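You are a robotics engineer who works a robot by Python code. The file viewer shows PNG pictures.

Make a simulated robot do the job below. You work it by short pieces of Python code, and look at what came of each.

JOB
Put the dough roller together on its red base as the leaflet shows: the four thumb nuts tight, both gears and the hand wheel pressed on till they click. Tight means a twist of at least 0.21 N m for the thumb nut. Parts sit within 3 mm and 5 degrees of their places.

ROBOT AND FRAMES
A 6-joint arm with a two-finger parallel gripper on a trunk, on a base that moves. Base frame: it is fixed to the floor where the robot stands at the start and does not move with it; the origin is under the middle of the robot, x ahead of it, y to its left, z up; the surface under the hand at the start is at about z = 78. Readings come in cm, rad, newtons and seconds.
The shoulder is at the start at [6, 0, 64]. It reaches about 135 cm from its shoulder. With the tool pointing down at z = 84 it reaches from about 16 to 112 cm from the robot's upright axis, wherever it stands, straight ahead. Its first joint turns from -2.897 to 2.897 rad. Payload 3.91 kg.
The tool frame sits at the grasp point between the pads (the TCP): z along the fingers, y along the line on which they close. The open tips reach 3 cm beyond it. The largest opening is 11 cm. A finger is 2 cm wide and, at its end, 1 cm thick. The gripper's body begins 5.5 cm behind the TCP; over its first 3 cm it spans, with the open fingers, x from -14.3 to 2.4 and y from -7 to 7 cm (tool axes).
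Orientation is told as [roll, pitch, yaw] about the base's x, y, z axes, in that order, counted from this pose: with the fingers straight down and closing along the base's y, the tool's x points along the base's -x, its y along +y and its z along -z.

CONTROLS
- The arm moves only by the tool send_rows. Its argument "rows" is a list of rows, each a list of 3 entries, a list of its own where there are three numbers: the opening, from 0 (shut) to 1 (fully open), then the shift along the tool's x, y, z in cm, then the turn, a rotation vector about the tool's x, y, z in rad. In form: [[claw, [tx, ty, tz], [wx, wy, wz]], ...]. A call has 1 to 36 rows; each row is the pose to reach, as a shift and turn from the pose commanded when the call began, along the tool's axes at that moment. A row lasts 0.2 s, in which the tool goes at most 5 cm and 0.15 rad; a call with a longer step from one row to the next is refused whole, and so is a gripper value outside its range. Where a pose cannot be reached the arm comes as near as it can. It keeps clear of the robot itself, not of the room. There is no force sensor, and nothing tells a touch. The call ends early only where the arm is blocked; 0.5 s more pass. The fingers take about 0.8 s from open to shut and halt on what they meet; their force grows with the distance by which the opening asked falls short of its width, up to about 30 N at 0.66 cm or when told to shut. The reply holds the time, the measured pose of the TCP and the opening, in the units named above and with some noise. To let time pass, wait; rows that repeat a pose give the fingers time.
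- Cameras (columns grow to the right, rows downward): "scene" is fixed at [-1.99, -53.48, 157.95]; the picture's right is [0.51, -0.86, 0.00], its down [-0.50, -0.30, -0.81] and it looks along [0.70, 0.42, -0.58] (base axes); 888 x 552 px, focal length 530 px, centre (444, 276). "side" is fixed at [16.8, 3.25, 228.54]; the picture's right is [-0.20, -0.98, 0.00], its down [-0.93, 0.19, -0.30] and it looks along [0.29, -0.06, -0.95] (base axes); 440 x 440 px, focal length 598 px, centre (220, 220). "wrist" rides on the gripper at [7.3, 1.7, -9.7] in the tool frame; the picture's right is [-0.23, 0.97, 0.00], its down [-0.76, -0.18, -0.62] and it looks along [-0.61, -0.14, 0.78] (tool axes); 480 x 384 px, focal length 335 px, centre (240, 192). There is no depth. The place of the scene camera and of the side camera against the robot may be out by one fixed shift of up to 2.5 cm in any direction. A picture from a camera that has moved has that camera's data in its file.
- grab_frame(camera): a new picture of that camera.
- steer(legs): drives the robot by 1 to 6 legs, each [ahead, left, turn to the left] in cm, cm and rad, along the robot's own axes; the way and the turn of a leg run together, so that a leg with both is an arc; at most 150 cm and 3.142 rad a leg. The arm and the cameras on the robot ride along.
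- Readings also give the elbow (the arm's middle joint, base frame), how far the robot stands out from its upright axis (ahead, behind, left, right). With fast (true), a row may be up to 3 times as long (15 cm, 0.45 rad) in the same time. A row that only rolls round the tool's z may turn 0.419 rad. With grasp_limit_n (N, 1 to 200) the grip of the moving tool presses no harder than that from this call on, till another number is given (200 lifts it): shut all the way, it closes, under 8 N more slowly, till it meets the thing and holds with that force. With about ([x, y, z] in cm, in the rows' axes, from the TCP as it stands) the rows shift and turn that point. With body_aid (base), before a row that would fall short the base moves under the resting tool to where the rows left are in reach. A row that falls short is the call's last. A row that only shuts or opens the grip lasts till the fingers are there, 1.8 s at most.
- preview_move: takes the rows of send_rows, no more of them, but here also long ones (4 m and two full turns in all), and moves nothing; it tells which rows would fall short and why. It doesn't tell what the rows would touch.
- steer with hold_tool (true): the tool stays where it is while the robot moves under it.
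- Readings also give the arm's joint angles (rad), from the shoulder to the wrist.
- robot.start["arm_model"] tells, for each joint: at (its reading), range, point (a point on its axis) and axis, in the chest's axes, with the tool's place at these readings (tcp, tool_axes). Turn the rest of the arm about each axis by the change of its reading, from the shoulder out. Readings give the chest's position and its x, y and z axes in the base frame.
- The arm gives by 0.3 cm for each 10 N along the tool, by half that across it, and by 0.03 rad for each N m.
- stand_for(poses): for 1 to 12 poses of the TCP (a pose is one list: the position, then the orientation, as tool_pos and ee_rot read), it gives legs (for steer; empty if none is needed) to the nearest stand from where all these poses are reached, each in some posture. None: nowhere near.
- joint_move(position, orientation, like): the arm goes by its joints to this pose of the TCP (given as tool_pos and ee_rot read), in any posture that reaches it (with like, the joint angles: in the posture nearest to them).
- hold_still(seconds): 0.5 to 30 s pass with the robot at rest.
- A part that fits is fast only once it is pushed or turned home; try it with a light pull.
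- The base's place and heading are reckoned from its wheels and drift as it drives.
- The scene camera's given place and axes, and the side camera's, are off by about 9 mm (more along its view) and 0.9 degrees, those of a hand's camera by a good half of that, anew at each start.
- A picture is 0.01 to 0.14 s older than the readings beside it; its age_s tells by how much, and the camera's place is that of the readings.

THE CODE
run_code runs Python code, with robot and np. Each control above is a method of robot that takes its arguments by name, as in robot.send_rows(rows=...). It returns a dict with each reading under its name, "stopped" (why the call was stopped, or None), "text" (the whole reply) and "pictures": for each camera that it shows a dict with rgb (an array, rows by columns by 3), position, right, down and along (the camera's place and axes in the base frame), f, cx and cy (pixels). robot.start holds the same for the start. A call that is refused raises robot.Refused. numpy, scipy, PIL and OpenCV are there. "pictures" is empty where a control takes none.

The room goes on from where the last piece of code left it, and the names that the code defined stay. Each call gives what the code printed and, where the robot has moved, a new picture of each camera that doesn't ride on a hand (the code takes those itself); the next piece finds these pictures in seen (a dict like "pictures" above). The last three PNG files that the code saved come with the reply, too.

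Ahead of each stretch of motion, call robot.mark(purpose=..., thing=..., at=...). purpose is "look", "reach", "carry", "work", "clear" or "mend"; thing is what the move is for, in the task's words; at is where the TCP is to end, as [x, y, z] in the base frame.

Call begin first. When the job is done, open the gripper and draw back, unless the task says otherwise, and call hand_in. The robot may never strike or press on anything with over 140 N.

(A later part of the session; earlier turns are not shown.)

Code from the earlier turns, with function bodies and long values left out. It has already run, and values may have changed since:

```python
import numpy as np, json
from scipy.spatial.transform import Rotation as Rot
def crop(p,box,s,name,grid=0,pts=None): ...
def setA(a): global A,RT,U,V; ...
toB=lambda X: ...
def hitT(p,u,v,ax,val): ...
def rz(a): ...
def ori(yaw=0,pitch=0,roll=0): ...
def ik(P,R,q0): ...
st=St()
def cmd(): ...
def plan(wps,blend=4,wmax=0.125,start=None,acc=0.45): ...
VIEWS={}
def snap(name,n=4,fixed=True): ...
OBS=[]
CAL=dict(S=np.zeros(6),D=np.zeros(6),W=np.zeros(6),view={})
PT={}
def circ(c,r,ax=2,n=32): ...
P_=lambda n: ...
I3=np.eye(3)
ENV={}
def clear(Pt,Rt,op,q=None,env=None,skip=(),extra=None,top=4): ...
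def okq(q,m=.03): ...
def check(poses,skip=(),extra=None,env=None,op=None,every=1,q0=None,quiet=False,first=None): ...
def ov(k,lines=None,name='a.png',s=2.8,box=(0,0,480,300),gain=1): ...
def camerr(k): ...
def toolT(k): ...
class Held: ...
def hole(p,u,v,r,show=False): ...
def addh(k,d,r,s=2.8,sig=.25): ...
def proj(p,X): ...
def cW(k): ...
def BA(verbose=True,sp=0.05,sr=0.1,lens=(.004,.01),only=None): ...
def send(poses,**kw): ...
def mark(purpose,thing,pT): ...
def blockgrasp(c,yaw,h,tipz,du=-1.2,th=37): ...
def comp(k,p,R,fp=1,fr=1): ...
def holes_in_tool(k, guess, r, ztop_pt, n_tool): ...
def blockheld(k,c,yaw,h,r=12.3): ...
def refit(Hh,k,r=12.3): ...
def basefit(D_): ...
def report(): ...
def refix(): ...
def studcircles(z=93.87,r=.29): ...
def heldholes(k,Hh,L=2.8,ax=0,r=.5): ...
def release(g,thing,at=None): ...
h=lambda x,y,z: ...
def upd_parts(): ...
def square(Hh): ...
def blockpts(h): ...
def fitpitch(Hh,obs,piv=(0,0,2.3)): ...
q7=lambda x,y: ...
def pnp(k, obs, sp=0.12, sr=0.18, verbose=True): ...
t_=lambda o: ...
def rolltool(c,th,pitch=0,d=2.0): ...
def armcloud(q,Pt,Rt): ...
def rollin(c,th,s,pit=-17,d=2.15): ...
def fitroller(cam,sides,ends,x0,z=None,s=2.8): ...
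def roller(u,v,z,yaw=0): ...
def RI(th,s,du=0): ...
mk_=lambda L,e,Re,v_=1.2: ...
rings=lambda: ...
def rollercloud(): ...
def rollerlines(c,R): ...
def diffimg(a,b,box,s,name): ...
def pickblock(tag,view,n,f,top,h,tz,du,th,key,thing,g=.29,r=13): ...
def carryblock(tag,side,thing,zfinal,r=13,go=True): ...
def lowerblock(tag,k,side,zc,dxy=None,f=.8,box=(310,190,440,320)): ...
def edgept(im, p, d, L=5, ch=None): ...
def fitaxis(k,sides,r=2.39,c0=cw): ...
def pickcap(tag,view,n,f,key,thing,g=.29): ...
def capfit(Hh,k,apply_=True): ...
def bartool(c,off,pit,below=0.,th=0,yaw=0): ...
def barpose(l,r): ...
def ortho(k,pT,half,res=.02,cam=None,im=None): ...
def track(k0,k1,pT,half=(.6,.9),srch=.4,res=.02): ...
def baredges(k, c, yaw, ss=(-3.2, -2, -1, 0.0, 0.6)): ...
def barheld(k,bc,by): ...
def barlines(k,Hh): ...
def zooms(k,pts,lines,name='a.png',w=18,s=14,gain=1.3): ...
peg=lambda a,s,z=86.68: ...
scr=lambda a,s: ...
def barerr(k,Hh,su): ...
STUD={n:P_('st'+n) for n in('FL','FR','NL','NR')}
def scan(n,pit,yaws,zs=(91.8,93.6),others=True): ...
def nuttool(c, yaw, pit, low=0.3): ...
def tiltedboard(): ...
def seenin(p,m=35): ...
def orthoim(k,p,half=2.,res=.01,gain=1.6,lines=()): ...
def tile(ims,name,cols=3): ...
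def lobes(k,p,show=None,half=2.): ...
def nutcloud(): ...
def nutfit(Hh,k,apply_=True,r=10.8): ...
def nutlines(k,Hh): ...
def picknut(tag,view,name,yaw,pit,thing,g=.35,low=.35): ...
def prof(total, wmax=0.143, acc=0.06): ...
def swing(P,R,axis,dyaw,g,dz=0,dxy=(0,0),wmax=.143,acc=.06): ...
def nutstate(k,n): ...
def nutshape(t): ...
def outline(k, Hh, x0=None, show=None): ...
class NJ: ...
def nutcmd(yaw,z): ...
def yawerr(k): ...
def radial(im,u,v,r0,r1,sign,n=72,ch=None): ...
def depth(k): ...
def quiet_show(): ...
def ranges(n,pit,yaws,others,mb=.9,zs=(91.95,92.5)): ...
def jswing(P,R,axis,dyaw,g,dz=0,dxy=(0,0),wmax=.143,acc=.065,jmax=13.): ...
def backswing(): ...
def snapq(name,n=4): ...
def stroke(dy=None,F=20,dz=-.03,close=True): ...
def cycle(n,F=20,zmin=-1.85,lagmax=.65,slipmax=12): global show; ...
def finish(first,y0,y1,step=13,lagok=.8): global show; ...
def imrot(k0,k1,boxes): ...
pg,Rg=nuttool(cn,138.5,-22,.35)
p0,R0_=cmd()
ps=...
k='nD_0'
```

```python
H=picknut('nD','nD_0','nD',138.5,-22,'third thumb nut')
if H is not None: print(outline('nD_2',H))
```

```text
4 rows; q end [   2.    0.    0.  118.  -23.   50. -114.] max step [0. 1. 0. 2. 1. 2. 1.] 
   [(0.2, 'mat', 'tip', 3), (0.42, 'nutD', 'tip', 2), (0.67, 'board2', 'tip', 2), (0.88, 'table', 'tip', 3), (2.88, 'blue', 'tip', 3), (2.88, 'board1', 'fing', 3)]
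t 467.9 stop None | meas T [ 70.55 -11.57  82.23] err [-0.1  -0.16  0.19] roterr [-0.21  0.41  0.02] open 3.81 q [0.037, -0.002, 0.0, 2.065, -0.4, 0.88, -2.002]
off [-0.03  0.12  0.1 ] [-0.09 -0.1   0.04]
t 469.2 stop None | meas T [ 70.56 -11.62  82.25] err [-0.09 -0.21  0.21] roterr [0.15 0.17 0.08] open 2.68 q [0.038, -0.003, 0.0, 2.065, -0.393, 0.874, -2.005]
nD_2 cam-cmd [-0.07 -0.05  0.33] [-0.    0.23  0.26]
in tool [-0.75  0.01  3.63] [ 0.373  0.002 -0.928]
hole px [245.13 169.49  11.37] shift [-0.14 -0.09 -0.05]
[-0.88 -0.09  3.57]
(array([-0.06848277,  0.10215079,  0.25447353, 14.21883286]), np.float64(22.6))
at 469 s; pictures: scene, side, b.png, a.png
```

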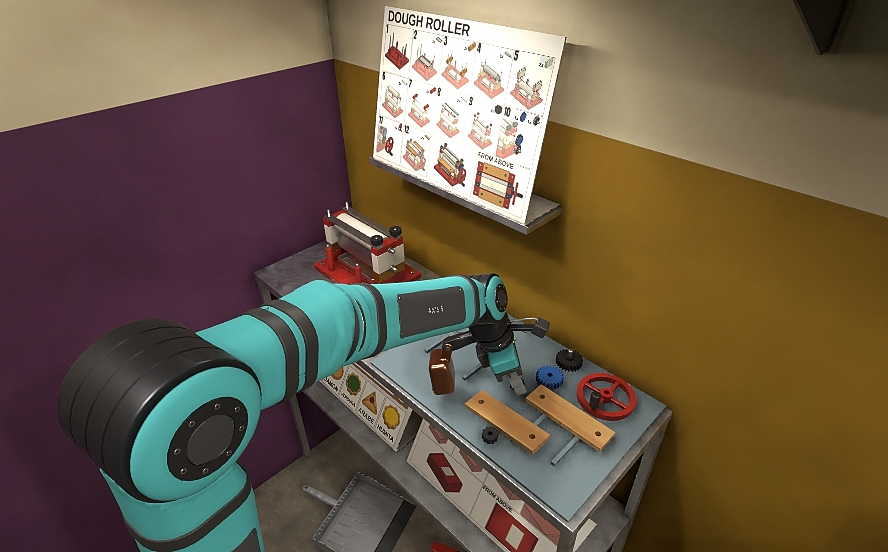

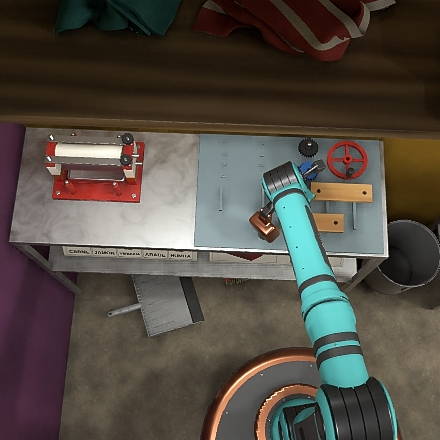

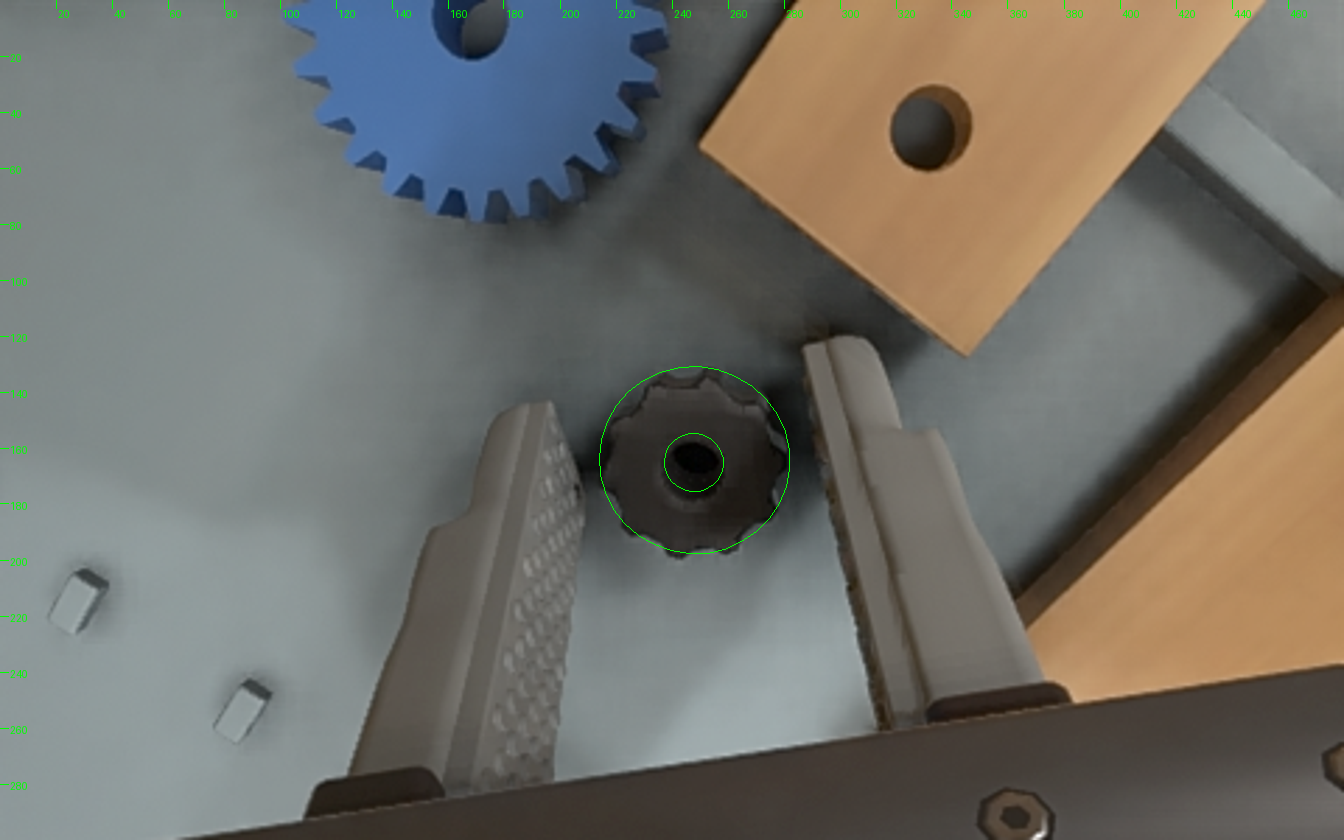

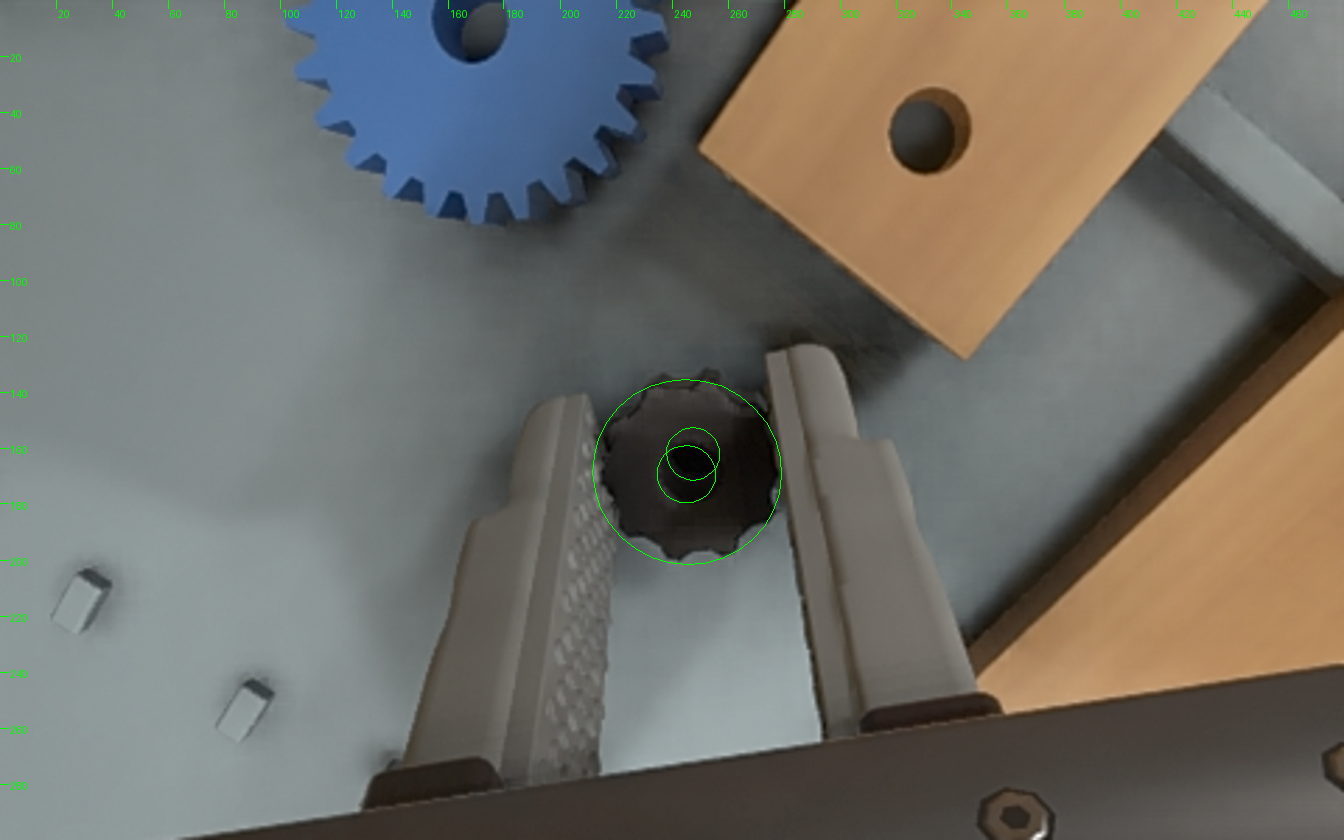

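```python
for k in('nD_1','nD_2'):
    o=addh(k,{'o2l':(931,128)},14.5,s=2.8)
OBS[:]=[o for o in OBS if o[0] not in('nD_1','nD_2')]
for k in('nD_1','nD_2'):
    u,v,r,e=hole(VIEWS[k]['w'],931/2.8,128/2.8,14.5);obs={'o2l':(u,v)}
    for p in[(72.9,-15.85,80.3),(69.0,-15.7,80.3),(75.2,-13.5,80.0)]:
        uv,d,sc=track('nD_0',k,np.array(p),half=(.7,.7));print(k,p,d,round(sc,3));obs[p]=uv
    pnp(k,obs);camerr(k)
    c,R=np.array([*P_('nD')[:2],78.68]),I3;P,Rt=toolT(k);print('nut in tool',(Rt.T@(c-P)).round(2),(Rt.T@I3[:,2]).round(3))
x,s,m=outline('nD_2',H,show=True);print(x,s);m.save('a.png')
print(H.c,H.R.round(3))
print(ranges('FL',-22,np.arange(230,130,-2),True))
```

```text
o2l [ 0.1   0.09 15.    0.06]; 
o2l [-0.24  1.17 15.01  0.08]; 
nD_1 (72.9, -15.85, 80.3) [-0.1   0.12] 0.992
nD_1 (69.0, -15.7, 80.3) [-0.02  0.14] 0.883
nD_1 (75.2, -13.5, 80.0) [-0.12  0.14] 0.823
pnp [-0.   -0.09 -0.16  0.07 -0.01  0.07] res [-0.1  0.4 -0.6  0.   0.7  0.2  0.  -0.7]
nD_1 cam-cmd [ 0.04 -0.06  0.37] [-0.3   0.35  0.31]
nut in tool [-0.89  0.01  3.66] [ 0.374  0.007 -0.927]
nD_2 (72.9, -15.85, 80.3) [-0.26  0.06] 0.99
nD_2 (69.0, -15.7, 80.3) [-0.08  0.06] 0.883
nD_2 (75.2, -13.5, 80.0) [-0.16  0.06] 0.802
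pnp [-0.11 -0.08 -0.16  0.06 -0.01  0.04] res [ 0.2  0.9 -2.  -1.6  1.   0.6  0.8 -0. ]
nD_2 cam-cmd [ 0.09 -0.1   0.46] [-0.05  0.19  0.22]
nut in tool [-0.98  0.03  3.72] [ 0.374  0.002 -0.928]
[-0.06848277  0.10215079  0.25447353 14.21883286] 22.6
[-0.8837769  -0.09366338  3.57309898] [[-0.928  0.     0.373]
 [ 0.     1.     0.   ]
 [-0.373  0.    -0.928]]
[]
at 469 s; pictures: a.png
```

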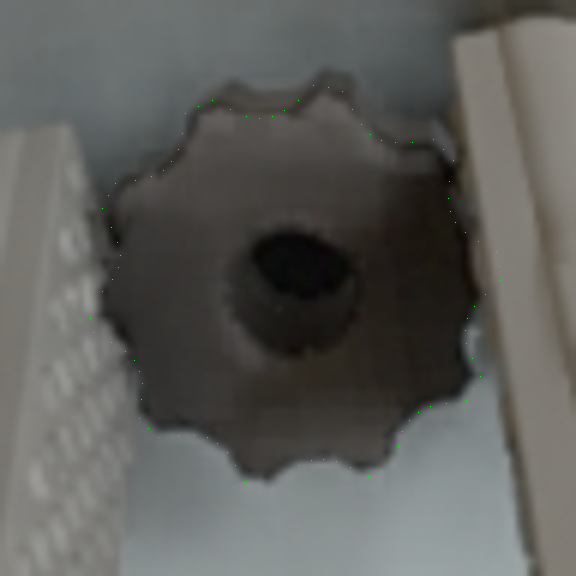

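```python
H.c=np.array([-.93,0,3.68]);x,s,m=outline('nD_2',H,show=True);print(x,s);m.save('a.png')
def scanH(n,yaws,zs=(-1.42,-1.85),g=.365,Hh=None):
    Hh=Hh or H;q=st.q.copy()
    for y in yaws:
        out=[]
        for z in zs:
            p,R=Hh.tool((*STUD[n][:2],STUD[n][2]+z),rz(y-180)) if False else (None,None)
            R=rz(y)@Hh.R.T;p=np.array([*STUD[n][:2],STUD[n][2]+z])-R@Hh.c
            q,e=ik(toB(p),RT@R,q);out.append(clear(p,R,round(g*11.02,1),q,top=3))
        print(y,round(e,2),okq(q),np.degrees(q).round(),out[-1])
R=rz(216)@H.R.T;print(R.round(2),ori(216,-22).round(2))
scanH('FL',range(140,226,6))
```

```text
[-0.06518897  0.00311781  0.31542051 13.84225728] 22.5
[[ 0.75  0.59  0.3 ]
 [ 0.55 -0.81  0.22]
 [ 0.37  0.   -0.93]] [[ 0.75  0.59  0.3 ]
 [ 0.54 -0.81  0.22]
 [ 0.37  0.   -0.93]]
140 0.0 True [-37.  38.   0.  49. -22.  92. -91.] [(-0.8, 'lwall', 'copper'), (0.52, 'whiteB', 'tip'), (0.82, 'tieF', 'tip')]
146 0.0 True [-37.  37.   0.  51. -22.  89. -97.] [(0.42, 'lwall', 'copper'), (0.58, 'whiteB', 'tip'), (0.75, 'tieF', 'tip')]
152 0.0 True [ -37.   36.    0.   53.  -21.   86. -102.] [(0.66, 'whiteB', 'tip'), (0.67, 'tieF', 'tip'), (1.14, 'redL', 'tip')]
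158 0.0 True [ -37.   35.    0.   55.  -21.   83. -107.] [(0.62, 'tieF', 'tip'), (0.77, 'whiteB', 'tip'), (1.2, 'redL', 'tip')]
164 0.0 True [ -36.   34.    0.   57.  -20.   80. -113.] [(0.6, 'tieF', 'tip'), (0.91, 'whiteB', 'tip'), (1.26, 'redL', 'tip')]
170 0.0 True [ -36.   33.    0.   59.  -19.   78. -119.] [(0.6, 'tieF', 'tip'), (1.07, 'whiteB', 'tip'), (1.31, 'redL', 'tip')]
176 0.0 True [ -36.   32.    0.   60.  -18.   75. -125.] [(0.6, 'tieF', 'tip'), (1.26, 'whiteB', 'tip'), (1.35, 'redL', 'tip')]
182 0.0 True [ -35.   31.    0.   61.  -16.   73. -131.] [(0.6, 'tieF', 'tip'), (1.33, 'redL', 'tip'), (1.44, 'whiteB', 'tip')]
188 0.0 True [ -35.   30.    0.   62.  -15.   71. -137.] [(0.6, 'tieF', 'tip'), (1.3, 'redL', 'tip'), (1.58, 'studs', 'tip')]
194 0.0 True [ -35.   30.    0.   63.  -13.   69. -144.] [(0.6, 'tieF', 'tip'), (1.26, 'redL', 'tip'), (1.58, 'studs', 'tip')]
200 0.0 True [ -34.   29.    0.   64.  -11.   67. -151.] [(0.6, 'tieF', 'tip'), (1.2, 'redL', 'tip'), (1.58, 'studs', 'tip')]
206 0.0 True [ -34.   29.    0.   65.   -8.   66. -158.] [(0.6, 'tieF', 'tip'), (1.14, 'redL', 'tip'), (1.57, 'studs', 'tip')]
212 0.0 True [ -33.   29.    0.   65.   -6.   65. -165.] [(0.6, 'tieF', 'tip'), (1.09, 'redL', 'tip'), (1.57, 'studs', 'tip')]
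218 0.0 False [ -32.   28.    0.   66.   -3.   64. -172.] [(0.61, 'tieF', 'tip'), (1.04, 'redL', 'tip'), (1.57, 'studs', 'tip')]
224 0.0 False [ -32.   28.    0.   66.   -0.   64. -179.] [(0.67, 'tieF', 'tip'), (1.01, 'redL', 'tip'), (1.57, 'studs', 'tip')]
at 469 s; pictures: a.png
```

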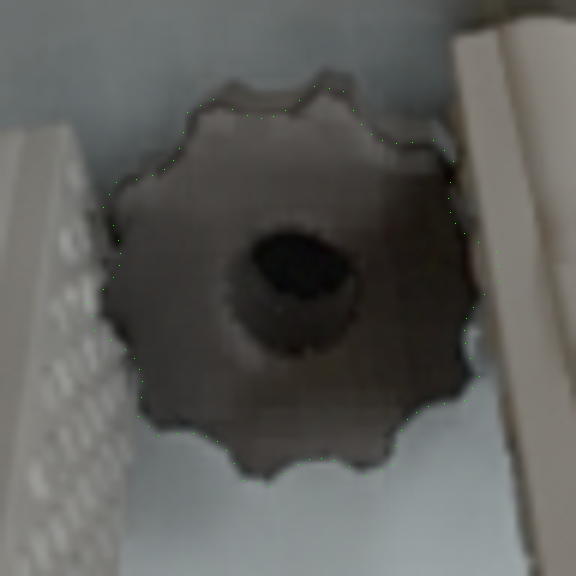

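```python
NJ.Re=Rot.from_rotvec(np.radians([-.1,.3,.3])).as_matrix()
p0,R0_=cmd();n='FL'
Rh=NJ.Re.T@rz(214)@H.R.T;ph=np.array([STUD[n][0]+.5,STUD[n][1]-.08,94.35])-Rh@H.c
wps=[dict(p=p0+[0,0,6],R=R0_),dict(p=[69,12,99],R=ori(165,-22)),dict(p=[73,40,100.5],R=ori(204,-22)),dict(p=ph+[0,0,2.2],R=Rh),dict(p=ph,v=1.3)]
ps=[(p0,R0_,0.)]+plan(wps,blend=6);check(ps,extra=H.cloud(),op=2.7)
print(np.array([p for p,R,g in ps]).round(1))
```

```text
Traceback (most recent call last):
  File "code168", line 6, in <module>
    ps=[(p0,R0_,0.)]+plan(wps,blend=6);check(ps,extra=H.cloud(),op=2.7)
                                                      ~~~~~~~^^
TypeError: 'numpy.ndarray' object is not callable
at 469 s; pictures: none, as the robot has not moved
```

```python
check(ps,extra=H.cloud,op=2.7)
print(np.array([p for p,R,g in ps]).round(1))
```

```text
21 rows; q end [ -33.   29.    0.   63.   -5.   67. -167.] max step [3. 4. 0. 6. 2. 3. 5.] 
   [(-0.28, 'mat', 'held', 0), (0.13, 'leaflet', 'cam', 15), (0.27, 'table', 'held', 0), (0.4, 'studs', 'held', 20), (0.41, 'shelf', 'body', 17), (1.13, 'board2', 'tip', 0), (2.36, 'nutNR', 'held', 13), (2.39, 'tieF', 'held', 20), (2.75, 'whiteB', 'held', 20)]
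[[ 70.6 -11.4  82. ]
 [ 70.6 -11.4  82.9]
 [ 70.6 -11.   85.5]
 [ 70.5  -8.9  88.8]
 [ 70.2  -5.4  90.9]
 [ 70.   -1.7  92.6]
 [ 69.7   2.   94.3]
 [ 69.4   5.6  96. ]
 [ 69.3   9.3  97.6]
 [ 69.4  13.2  98.7]
 [ 69.8  17.2  99.3]
 [ 70.3  21.3  99.5]
 [ 70.9  25.3  99.7]
 [ 71.5  29.3  99.9]
 [ 72.   33.3 100.1]
 [ 72.7  37.3 100.3]
 [ 74.   41.1 100.4]
 [ 75.7  44.8 100.4]
 [ 77.6  48.3 100.3]
 [ 78.4  49.9  99. ]
 [ 78.5  49.9  98.1]]
at 469 s; pictures: none, as the robot has not moved
```

```python
wps=[dict(p=p0+[0,0,6],R=R0_),dict(p=[66,12,99],R=ori(165,-22)),dict(p=[67.5,43,100.5],R=ori(200,-22)),dict(p=ph+[0,0,2.0],R=Rh),dict(p=ph,v=1.3)]
ps=[(p0,R0_,0.)]+plan(wps,blend=6);check(ps,extra=H.cloud,op=2.7)
```

```text
22 rows; q end [ -33.   29.    0.   63.   -5.   67. -167.] max step [3. 4. 0. 6. 2. 3. 6.] 
   [(-0.28, 'mat', 'held', 0), (0.27, 'table', 'held', 0), (0.4, 'studs', 'held', 21), (1.13, 'board2', 'tip', 0), (2.39, 'tieF', 'held', 21), (2.75, 'whiteB', 'held', 21), (2.79, 'redL', 'held', 21), (2.87, 'blue', 'tip', 0), (3.22, 'board1', 'fing', 0)]
at 469 s; pictures: none, as the robot has not moved
```

```python
mark('carry','third thumb nut',ph-[0,0,1.9]);send(ps,grasp_limit_n=200)
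k='nD_3';snap(k);camerr(k);x,s,m=outline(k,H,show=True);print(x,s);m.save('b.png');nutstate(k,'FL')
ov(k,nutlines(k,H)+studcircles()+[toB(circ(P_(n),.45)) for n in('sFL','sNL','sFR','sNR')]+[toB(circ(P_(n),.15)) for n in('pFL','pNL','pFR','pNR')],'a.png',gain=1.3)
```

```text
t 474.7 stop None | meas T [78.33 49.94 98.05] err [-0.14  0.01 -0.06] roterr [-0.1   0.3  -0.03] open 2.63 q [-0.569, 0.49, 0.0, 1.1, -0.084, 1.169, -2.918]
nD_3 cam-cmd [-0.26  0.07 -0.17] [-0.09  0.24  0.25]
[-0.08398773  0.00193713  0.36540481 12.88041369] 23.8
nD_3 nut by cam [ 0.23 -0.01  0.37] by reading [ 0.34 -0.08  0.49] cmd [ 0.5  -0.08  0.55] open 2.63
at 475 s; pictures: scene, side, b.png, a.png
```

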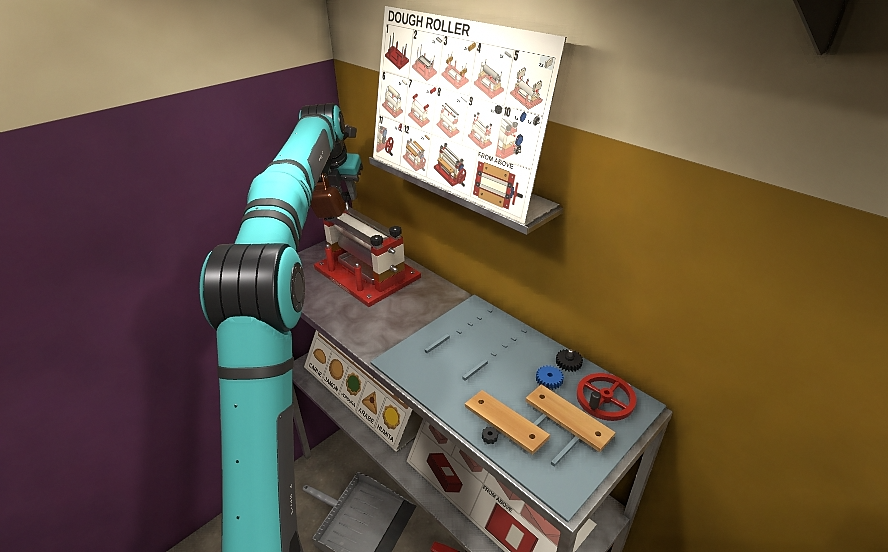

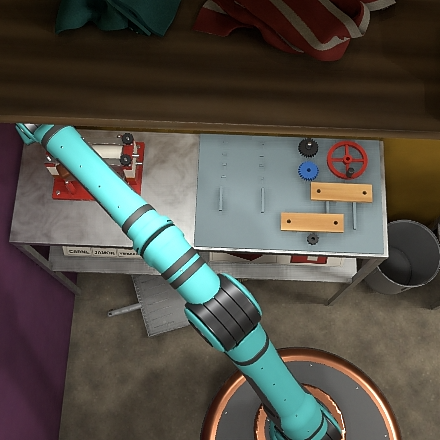

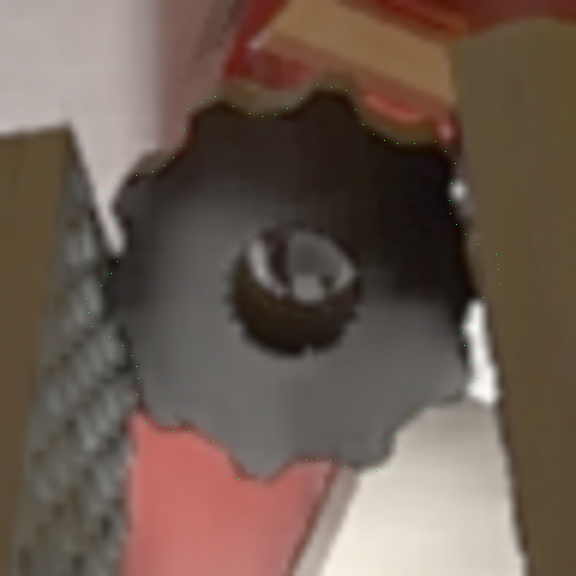

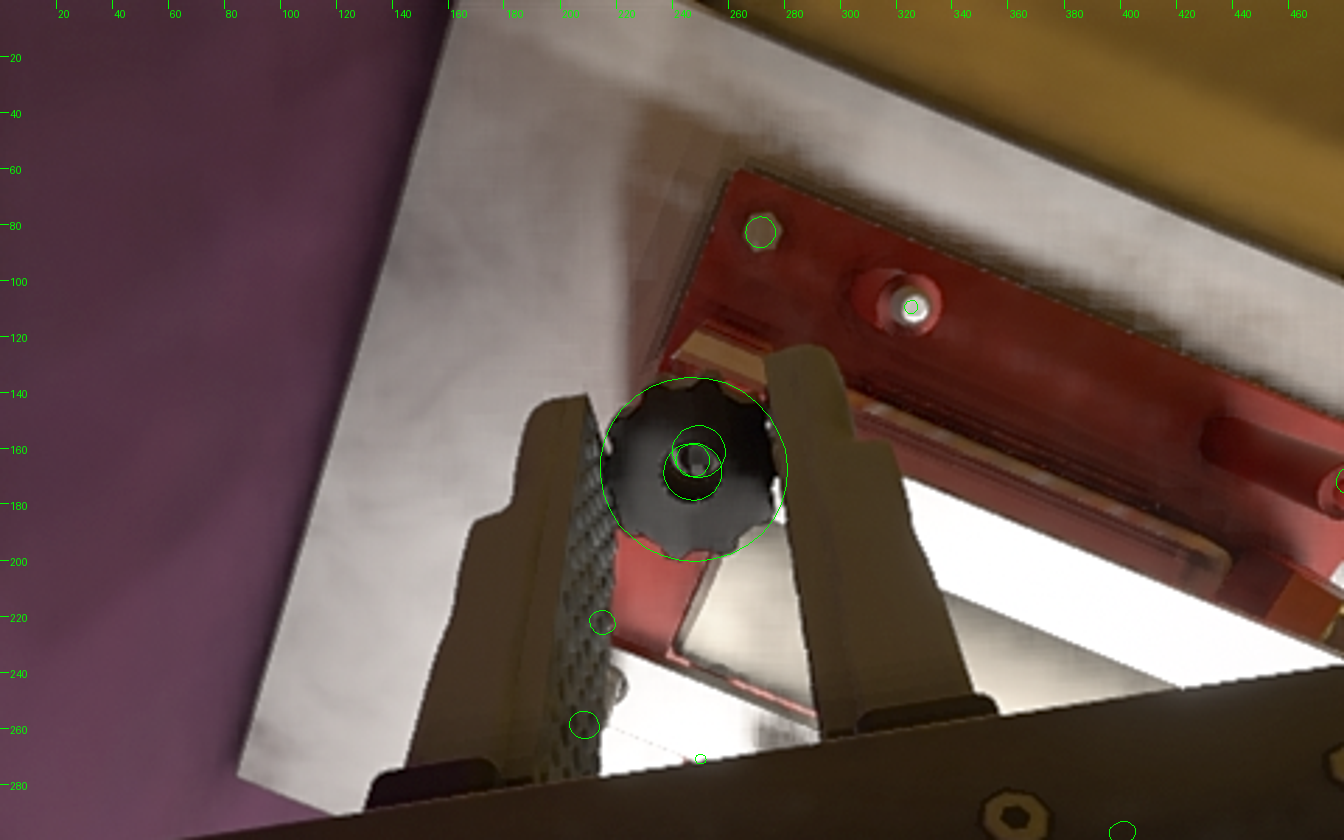

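```python
k='nD_3'
zooms(k,[STUD['FL'],P_('sFL'),P_('pFL')],studcircles()+nutlines(k,H)[:2]+[toB(circ(P_('sFL'),.05)),toB(circ(P_('pFL'),.05))],'a.png',w=16,s=14,gain=1.5)
zooms(k,[STUD['FL'],P_('sFL'),P_('pFL')],[],'b.png',w=16,s=14,gain=1.5)
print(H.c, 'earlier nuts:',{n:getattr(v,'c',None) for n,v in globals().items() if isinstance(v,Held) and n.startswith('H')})
```

```text
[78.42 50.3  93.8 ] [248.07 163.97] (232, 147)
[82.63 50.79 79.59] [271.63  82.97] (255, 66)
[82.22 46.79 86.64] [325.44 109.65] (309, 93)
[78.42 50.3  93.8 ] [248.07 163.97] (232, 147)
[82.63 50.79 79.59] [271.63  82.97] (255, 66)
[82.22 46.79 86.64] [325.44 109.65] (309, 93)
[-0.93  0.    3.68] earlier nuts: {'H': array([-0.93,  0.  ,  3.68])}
at 475 s; pictures: a.png, b.png
```

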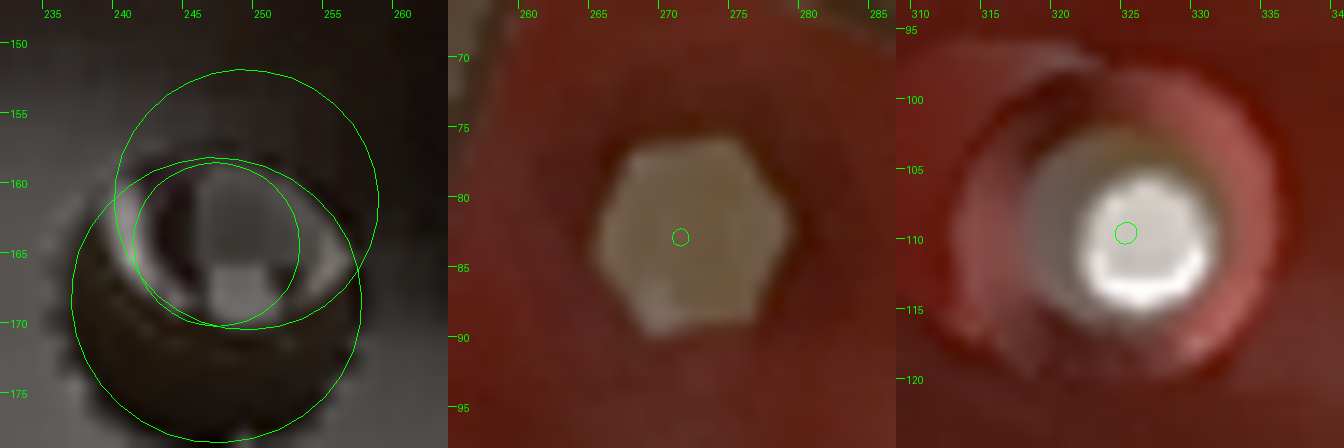

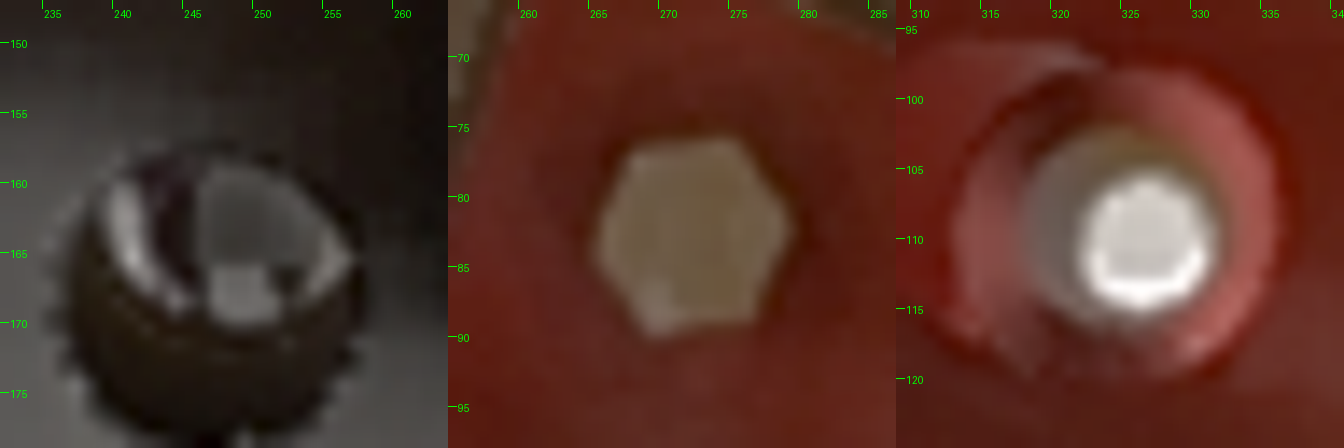

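```python
k='nD_3'
pnp(k,{tuple(STUD['FL']):(250.2,162.0),'sFL':(272.4,82.7),'pFL':(326.7,109.9)},sp=.15,sr=.18);camerr(k);nutstate(k,'FL')
import copy
H2=copy.copy(H);H2.c=H.c.copy();nutfit(H2,k);print(H2.c.round(2))
c,R=H2.world(k);print((c-STUD['FL']).round(2),R[:,2].round(3))
print(hitT(cW(k),250.2,162.0,93.81)-STUD['FL'] if True else '')
zooms(k,[STUD['FL']],[toB(circ(STUD['FL'],r)) for r in(.2,.38)]+nutlines(k,H2)[:2],'a.png',w=16,s=20,gain=1.6)
```

```text
pnp [-0.1   0.1  -0.09  0.08  0.03 -0.07] res [-0.2  0.6  0.3  0.  -0.1 -0.8]
nD_3 cam-cmd [-0.34  0.14 -0.06] [-0.07  0.16  0.32]
nD_3 nut by cam [0.15 0.05 0.49] by reading [ 0.34 -0.08  0.49] cmd [ 0.5  -0.08  0.55] open 2.63
hole px [246.9  169.01  10.75] shift [-0.01 -0.03 -0.01]
[-0.94 -0.03  3.67]
[0.12 0.07 0.49] [-0.003 -0.001  1.   ]
Traceback (most recent call last):
  File "code173", line 7, in <module>
    print(hitT(cW(k),250.2,162.0,93.81)-STUD['FL'] if True else '')
          ~~~~^^^^^^^^^^^^^^^^^^^^^^^^^
TypeError: hitT() missing 1 required positional argument: 'val'
at 475 s; pictures: none, as the robot has not moved
```

```python
H.c=np.array([-.94,-.01,3.67])
NJ.n='FL';NJ.tag='nD';NJ.thing='third thumb nut';NJ.AX=STUD['FL'][:2]+[.38,-.13];NJ.y0=215;NJ.y1=149;NJ.g=.365
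p1,R1=nutcmd(215,.3);p2,_=nutcmd(215,-1.42)
ps=plan([dict(p=p1,R=R1,v=.5),dict(p=p2,v=.5)],blend=.2);check(ps,extra=H.cloud,op=2.7);print(len(ps))
mark('carry','third thumb nut',p2);send(ps)
k='nD_4';snap(k);x,s,m=outline(k,H,show=True);print(x,s);m.save('b.png');camerr(k);nutstate(k,'FL')
ov(k,nutlines(k,H)+studcircles()+[toB(circ(P_(n),.45)) for n in('sFL','sNL','sFR','sNR')]+[toB(circ(P_(n),.15)) for n in('pFL','pNL','pFR','pNR')],'a.png',gain=1.3)
```

```text
5 rows; q end [ -33.   29.    0.   65.   -5.   65. -168.] max step [0. 1. 0. 1. 0. 0. 1.] 
   [(0.07, 'studs', 'held', 1), (0.42, 'tieF', 'held', 4), (0.82, 'redL', 'held', 4), (1.06, 'whiteB', 'held', 4), (2.67, 'whiteL', 'held', 4), (3.6, 'wall', 'cam', 0)]
5
t 476.1 stop None | meas T [78.11 49.77 96.33] err [-0.27 -0.11  0.2 ] roterr [-0.08  0.45  0.16] open 2.62 q [-0.567, 0.487, 0.0, 1.141, -0.073, 1.136, -2.937]
[-0.09008153  0.02177118  0.4198102  12.10650526] 23.6
nD_4 cam-cmd [-0.33  0.13  0.02] [-0.06  0.43  0.25]
nD_4 nut by cam [ 0.02  0.   -1.4 ] by reading [ 0.08 -0.24 -1.23] cmd [ 0.38 -0.13 -1.42] open 2.62
at 476 s; pictures: scene, side, b.png, a.png
```

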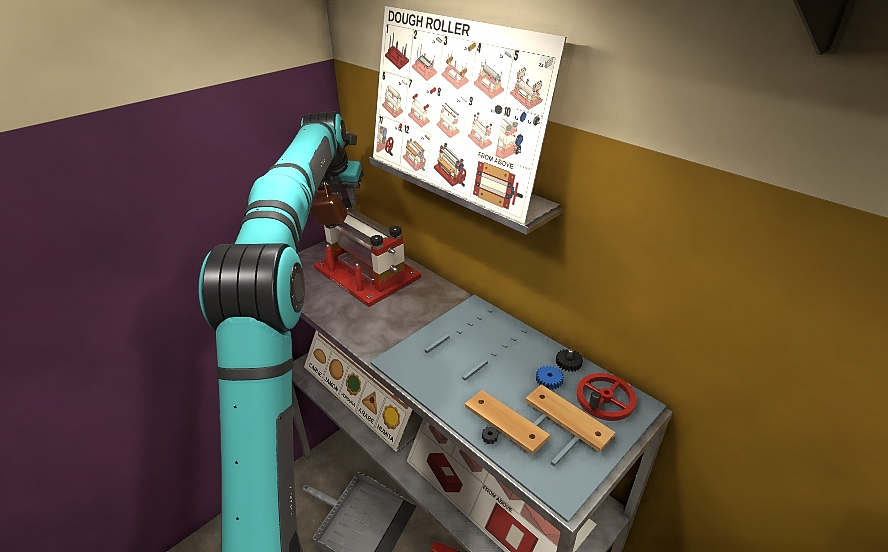

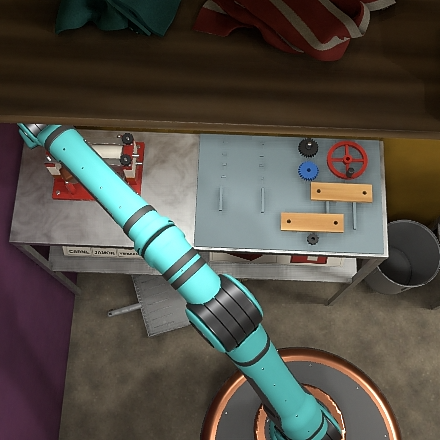

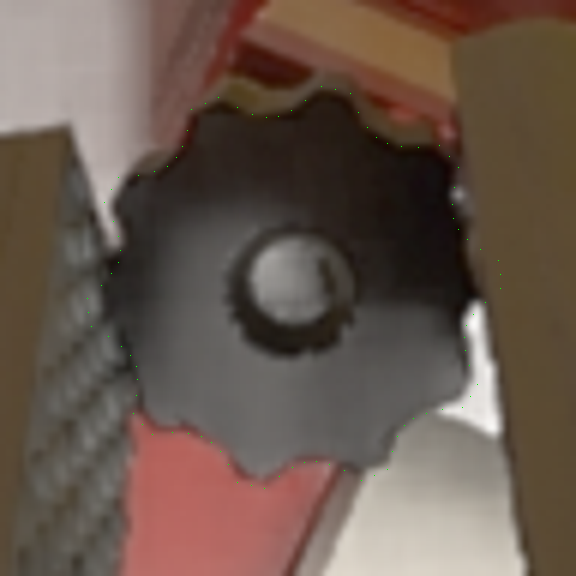

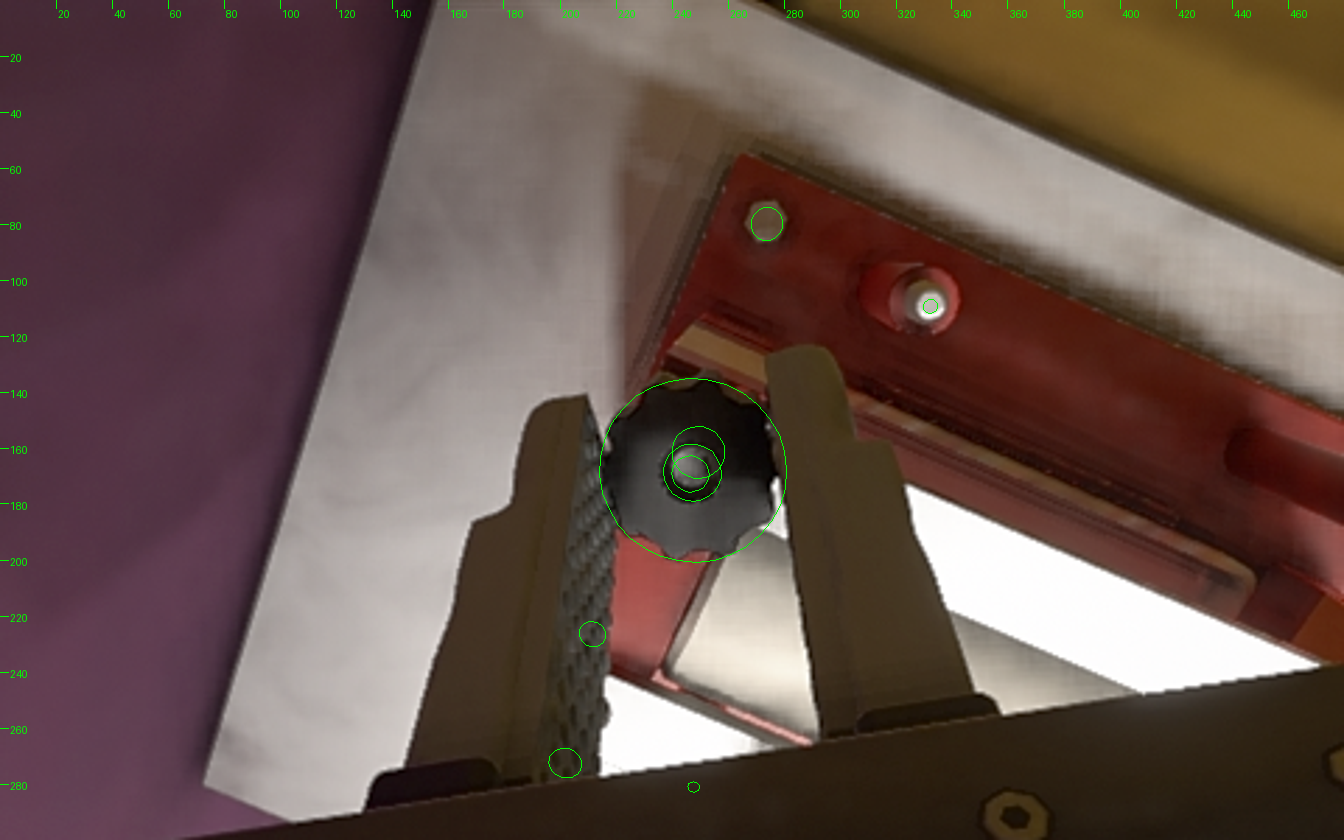

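```python
NJ.i=1;NJ.tot=0;NJ.z=-1.42;NJ.x=outline('nD_4',H)[0]
p0,R0_=cmd();a=p0+R0_@H.c;ps=jswing(p0,R0_,a[:2],NJ.y1-NJ.y0,0.,dz=-.08);check(ps,op=2.7)
ps=jswing(p0,R0_,a[:2],NJ.y1-NJ.y0,NJ.g,dz=-.45);check(ps)
```

```text
10 rows; q end [-37.  37.   0.  51. -22.  88. -99.] max step [1. 1. 0. 2. 3. 4. 9.] 
   [(0.61, 'studs', 'tip', 0), (0.95, 'tieF', 'tip', 8), (1.13, 'lwall', 'copper', 9), (1.22, 'whiteB', 'tip', 9), (1.35, 'redL', 'tip', 8), (3.2, 'whiteL', 'tip', 8), (3.65, 'wall', 'cam', 0)]
10 rows; q end [-37.  37.   0.  52. -22.  88. -99.] max step [1. 1. 0. 2. 3. 4. 9.] 
   [(0.58, 'tieF', 'tip', 9), (0.74, 'whiteB', 'tip', 9), (1.13, 'lwall', 'copper', 9), (1.16, 'redL', 'tip', 9), (1.26, 'studs', 'tip', 0), (2.89, 'whiteL', 'tip', 9), (3.6, 'tieN', 'tip', 0), (3.71, 'wall', 'cam', 1)]
at 476 s; pictures: none, as the robot has not moved
```

```python
ke,xe,m,slip,lag=stroke(F=200,dz=-.08,close=False)
snap('nD_e1f');print(ENV['lwall'])
L=[toB(np.array([[60,62.4,78],[87.7,62.4,78]])),toB(np.array([[87.7,62.4,78],[87.7,62.4,100]])),toB(np.array([[87.7,62.4,78],[87.7,30,78]]))]
L=[np.linspace(l[0],l[1],30) for l in L]
ov('nD_3',L,'a.png',gain=1.3)
crop(VIEWS['nD_e1f']['s'],(280,90,420,300),5,'b.png')
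```

```text
t 478.5 stop None | meas T [78.04 50.4  96.25] err [-0.31 -0.04  0.2 ] roterr [0.04 0.2  0.61] open 2.59 q [-0.637, 0.625, 0.0, 0.911, -0.377, 1.536, -1.742]
nD_e1 t 478.5 open 2.59 xy [-0.04 -0.03] slip 0.5 total 65 lag [0.04 0.2  0.61] read [ 0.06 -0.16 -1.3 ] 
[('b', array([ 35. ,  76.2, 125. ]), array([ 85. ,  13.8, 125. ]), array([[1., 0., 0.],
       [0., 1., 0.],
       [0., 0., 1.]]))]
at 478 s; pictures: scene, side, a.png, b.png
```

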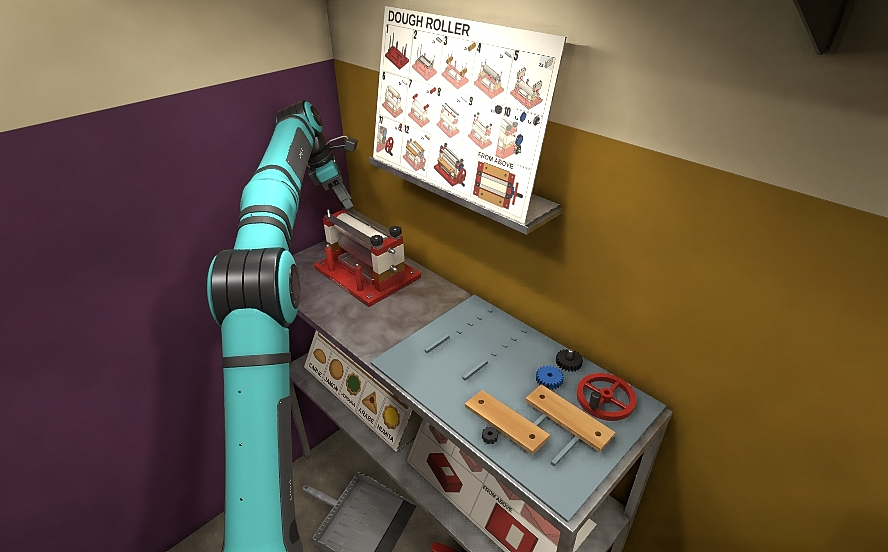

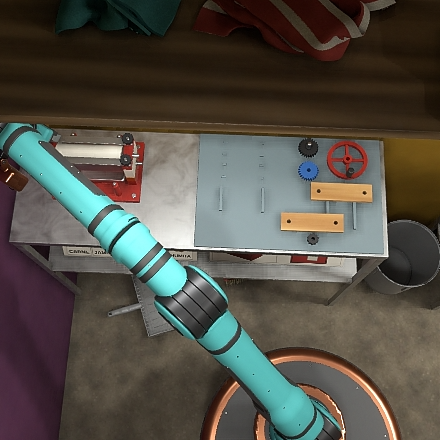

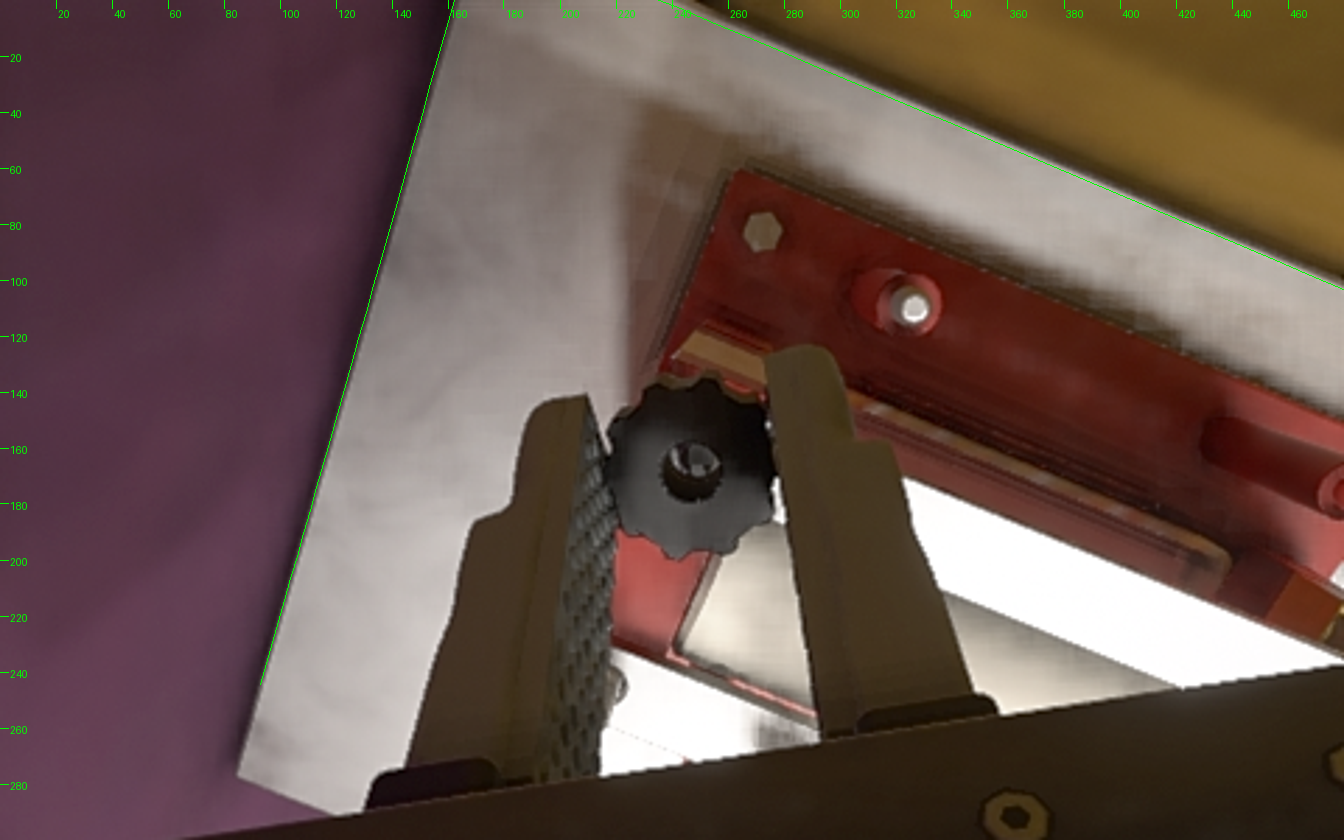

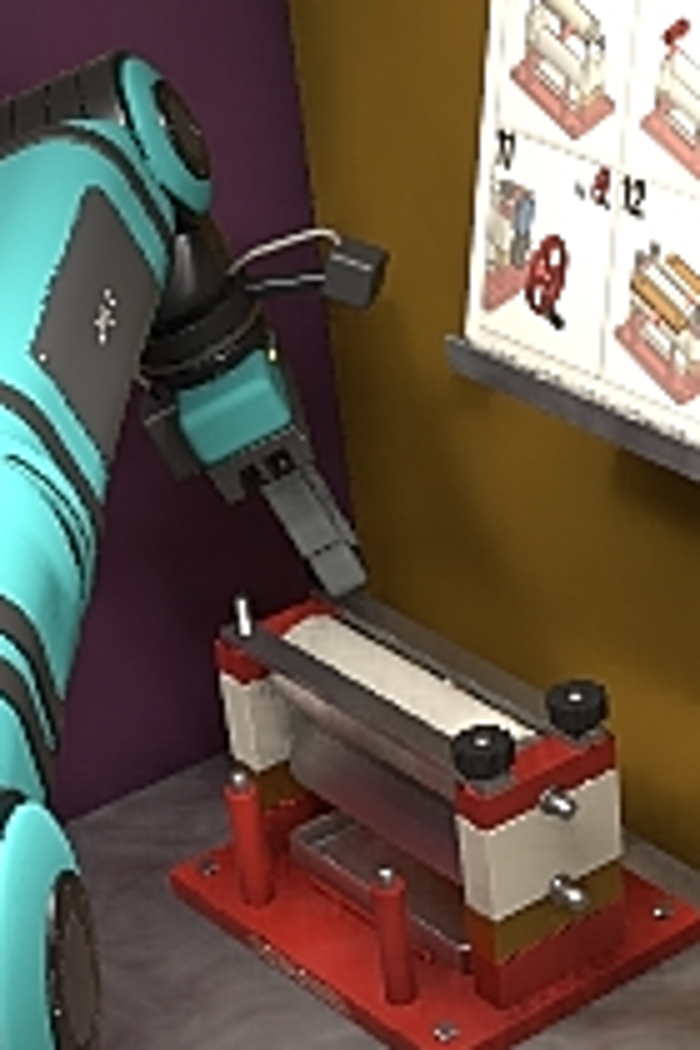

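```python
cycle(3,F=20,lagmax=.9)
```

```text
nD_s2 xy [-0.07  0.02] stud-hole [-0.02 -1.76] read [ 0.24 -0.15 -1.4 ] | nD_e2 t 484.8 open 2.7 xy [-0.01 -0.02] slip -1.0 total 132 lag [0.07 0.25 0.33] read [ 0.28 -0.22 -1.43] 
nD_s3 xy [-0.08  0.  ] stud-hole [ 0.02 -1.4 ] read [ 0.21 -0.18 -1.47] | nD_e3 t 491.1 open 2.77 xy [ 0.01 -0.  ] slip -0.6 total 199 lag [-0.07  0.33  0.21] read [ 0.16 -0.11 -1.52] 
nD_s4 xy [-0.11 -0.02] stud-hole [-0.3  -1.27] read [ 0.22 -0.18 -1.56] | nD_e4 t 497.4 open 2.78 xy [-0.11  0.01] slip 0.6 total 264 lag [0.13 0.34 0.44] read [ 0.14 -0.1  -1.45]
at 497 s; pictures: scene, side, b.png
```

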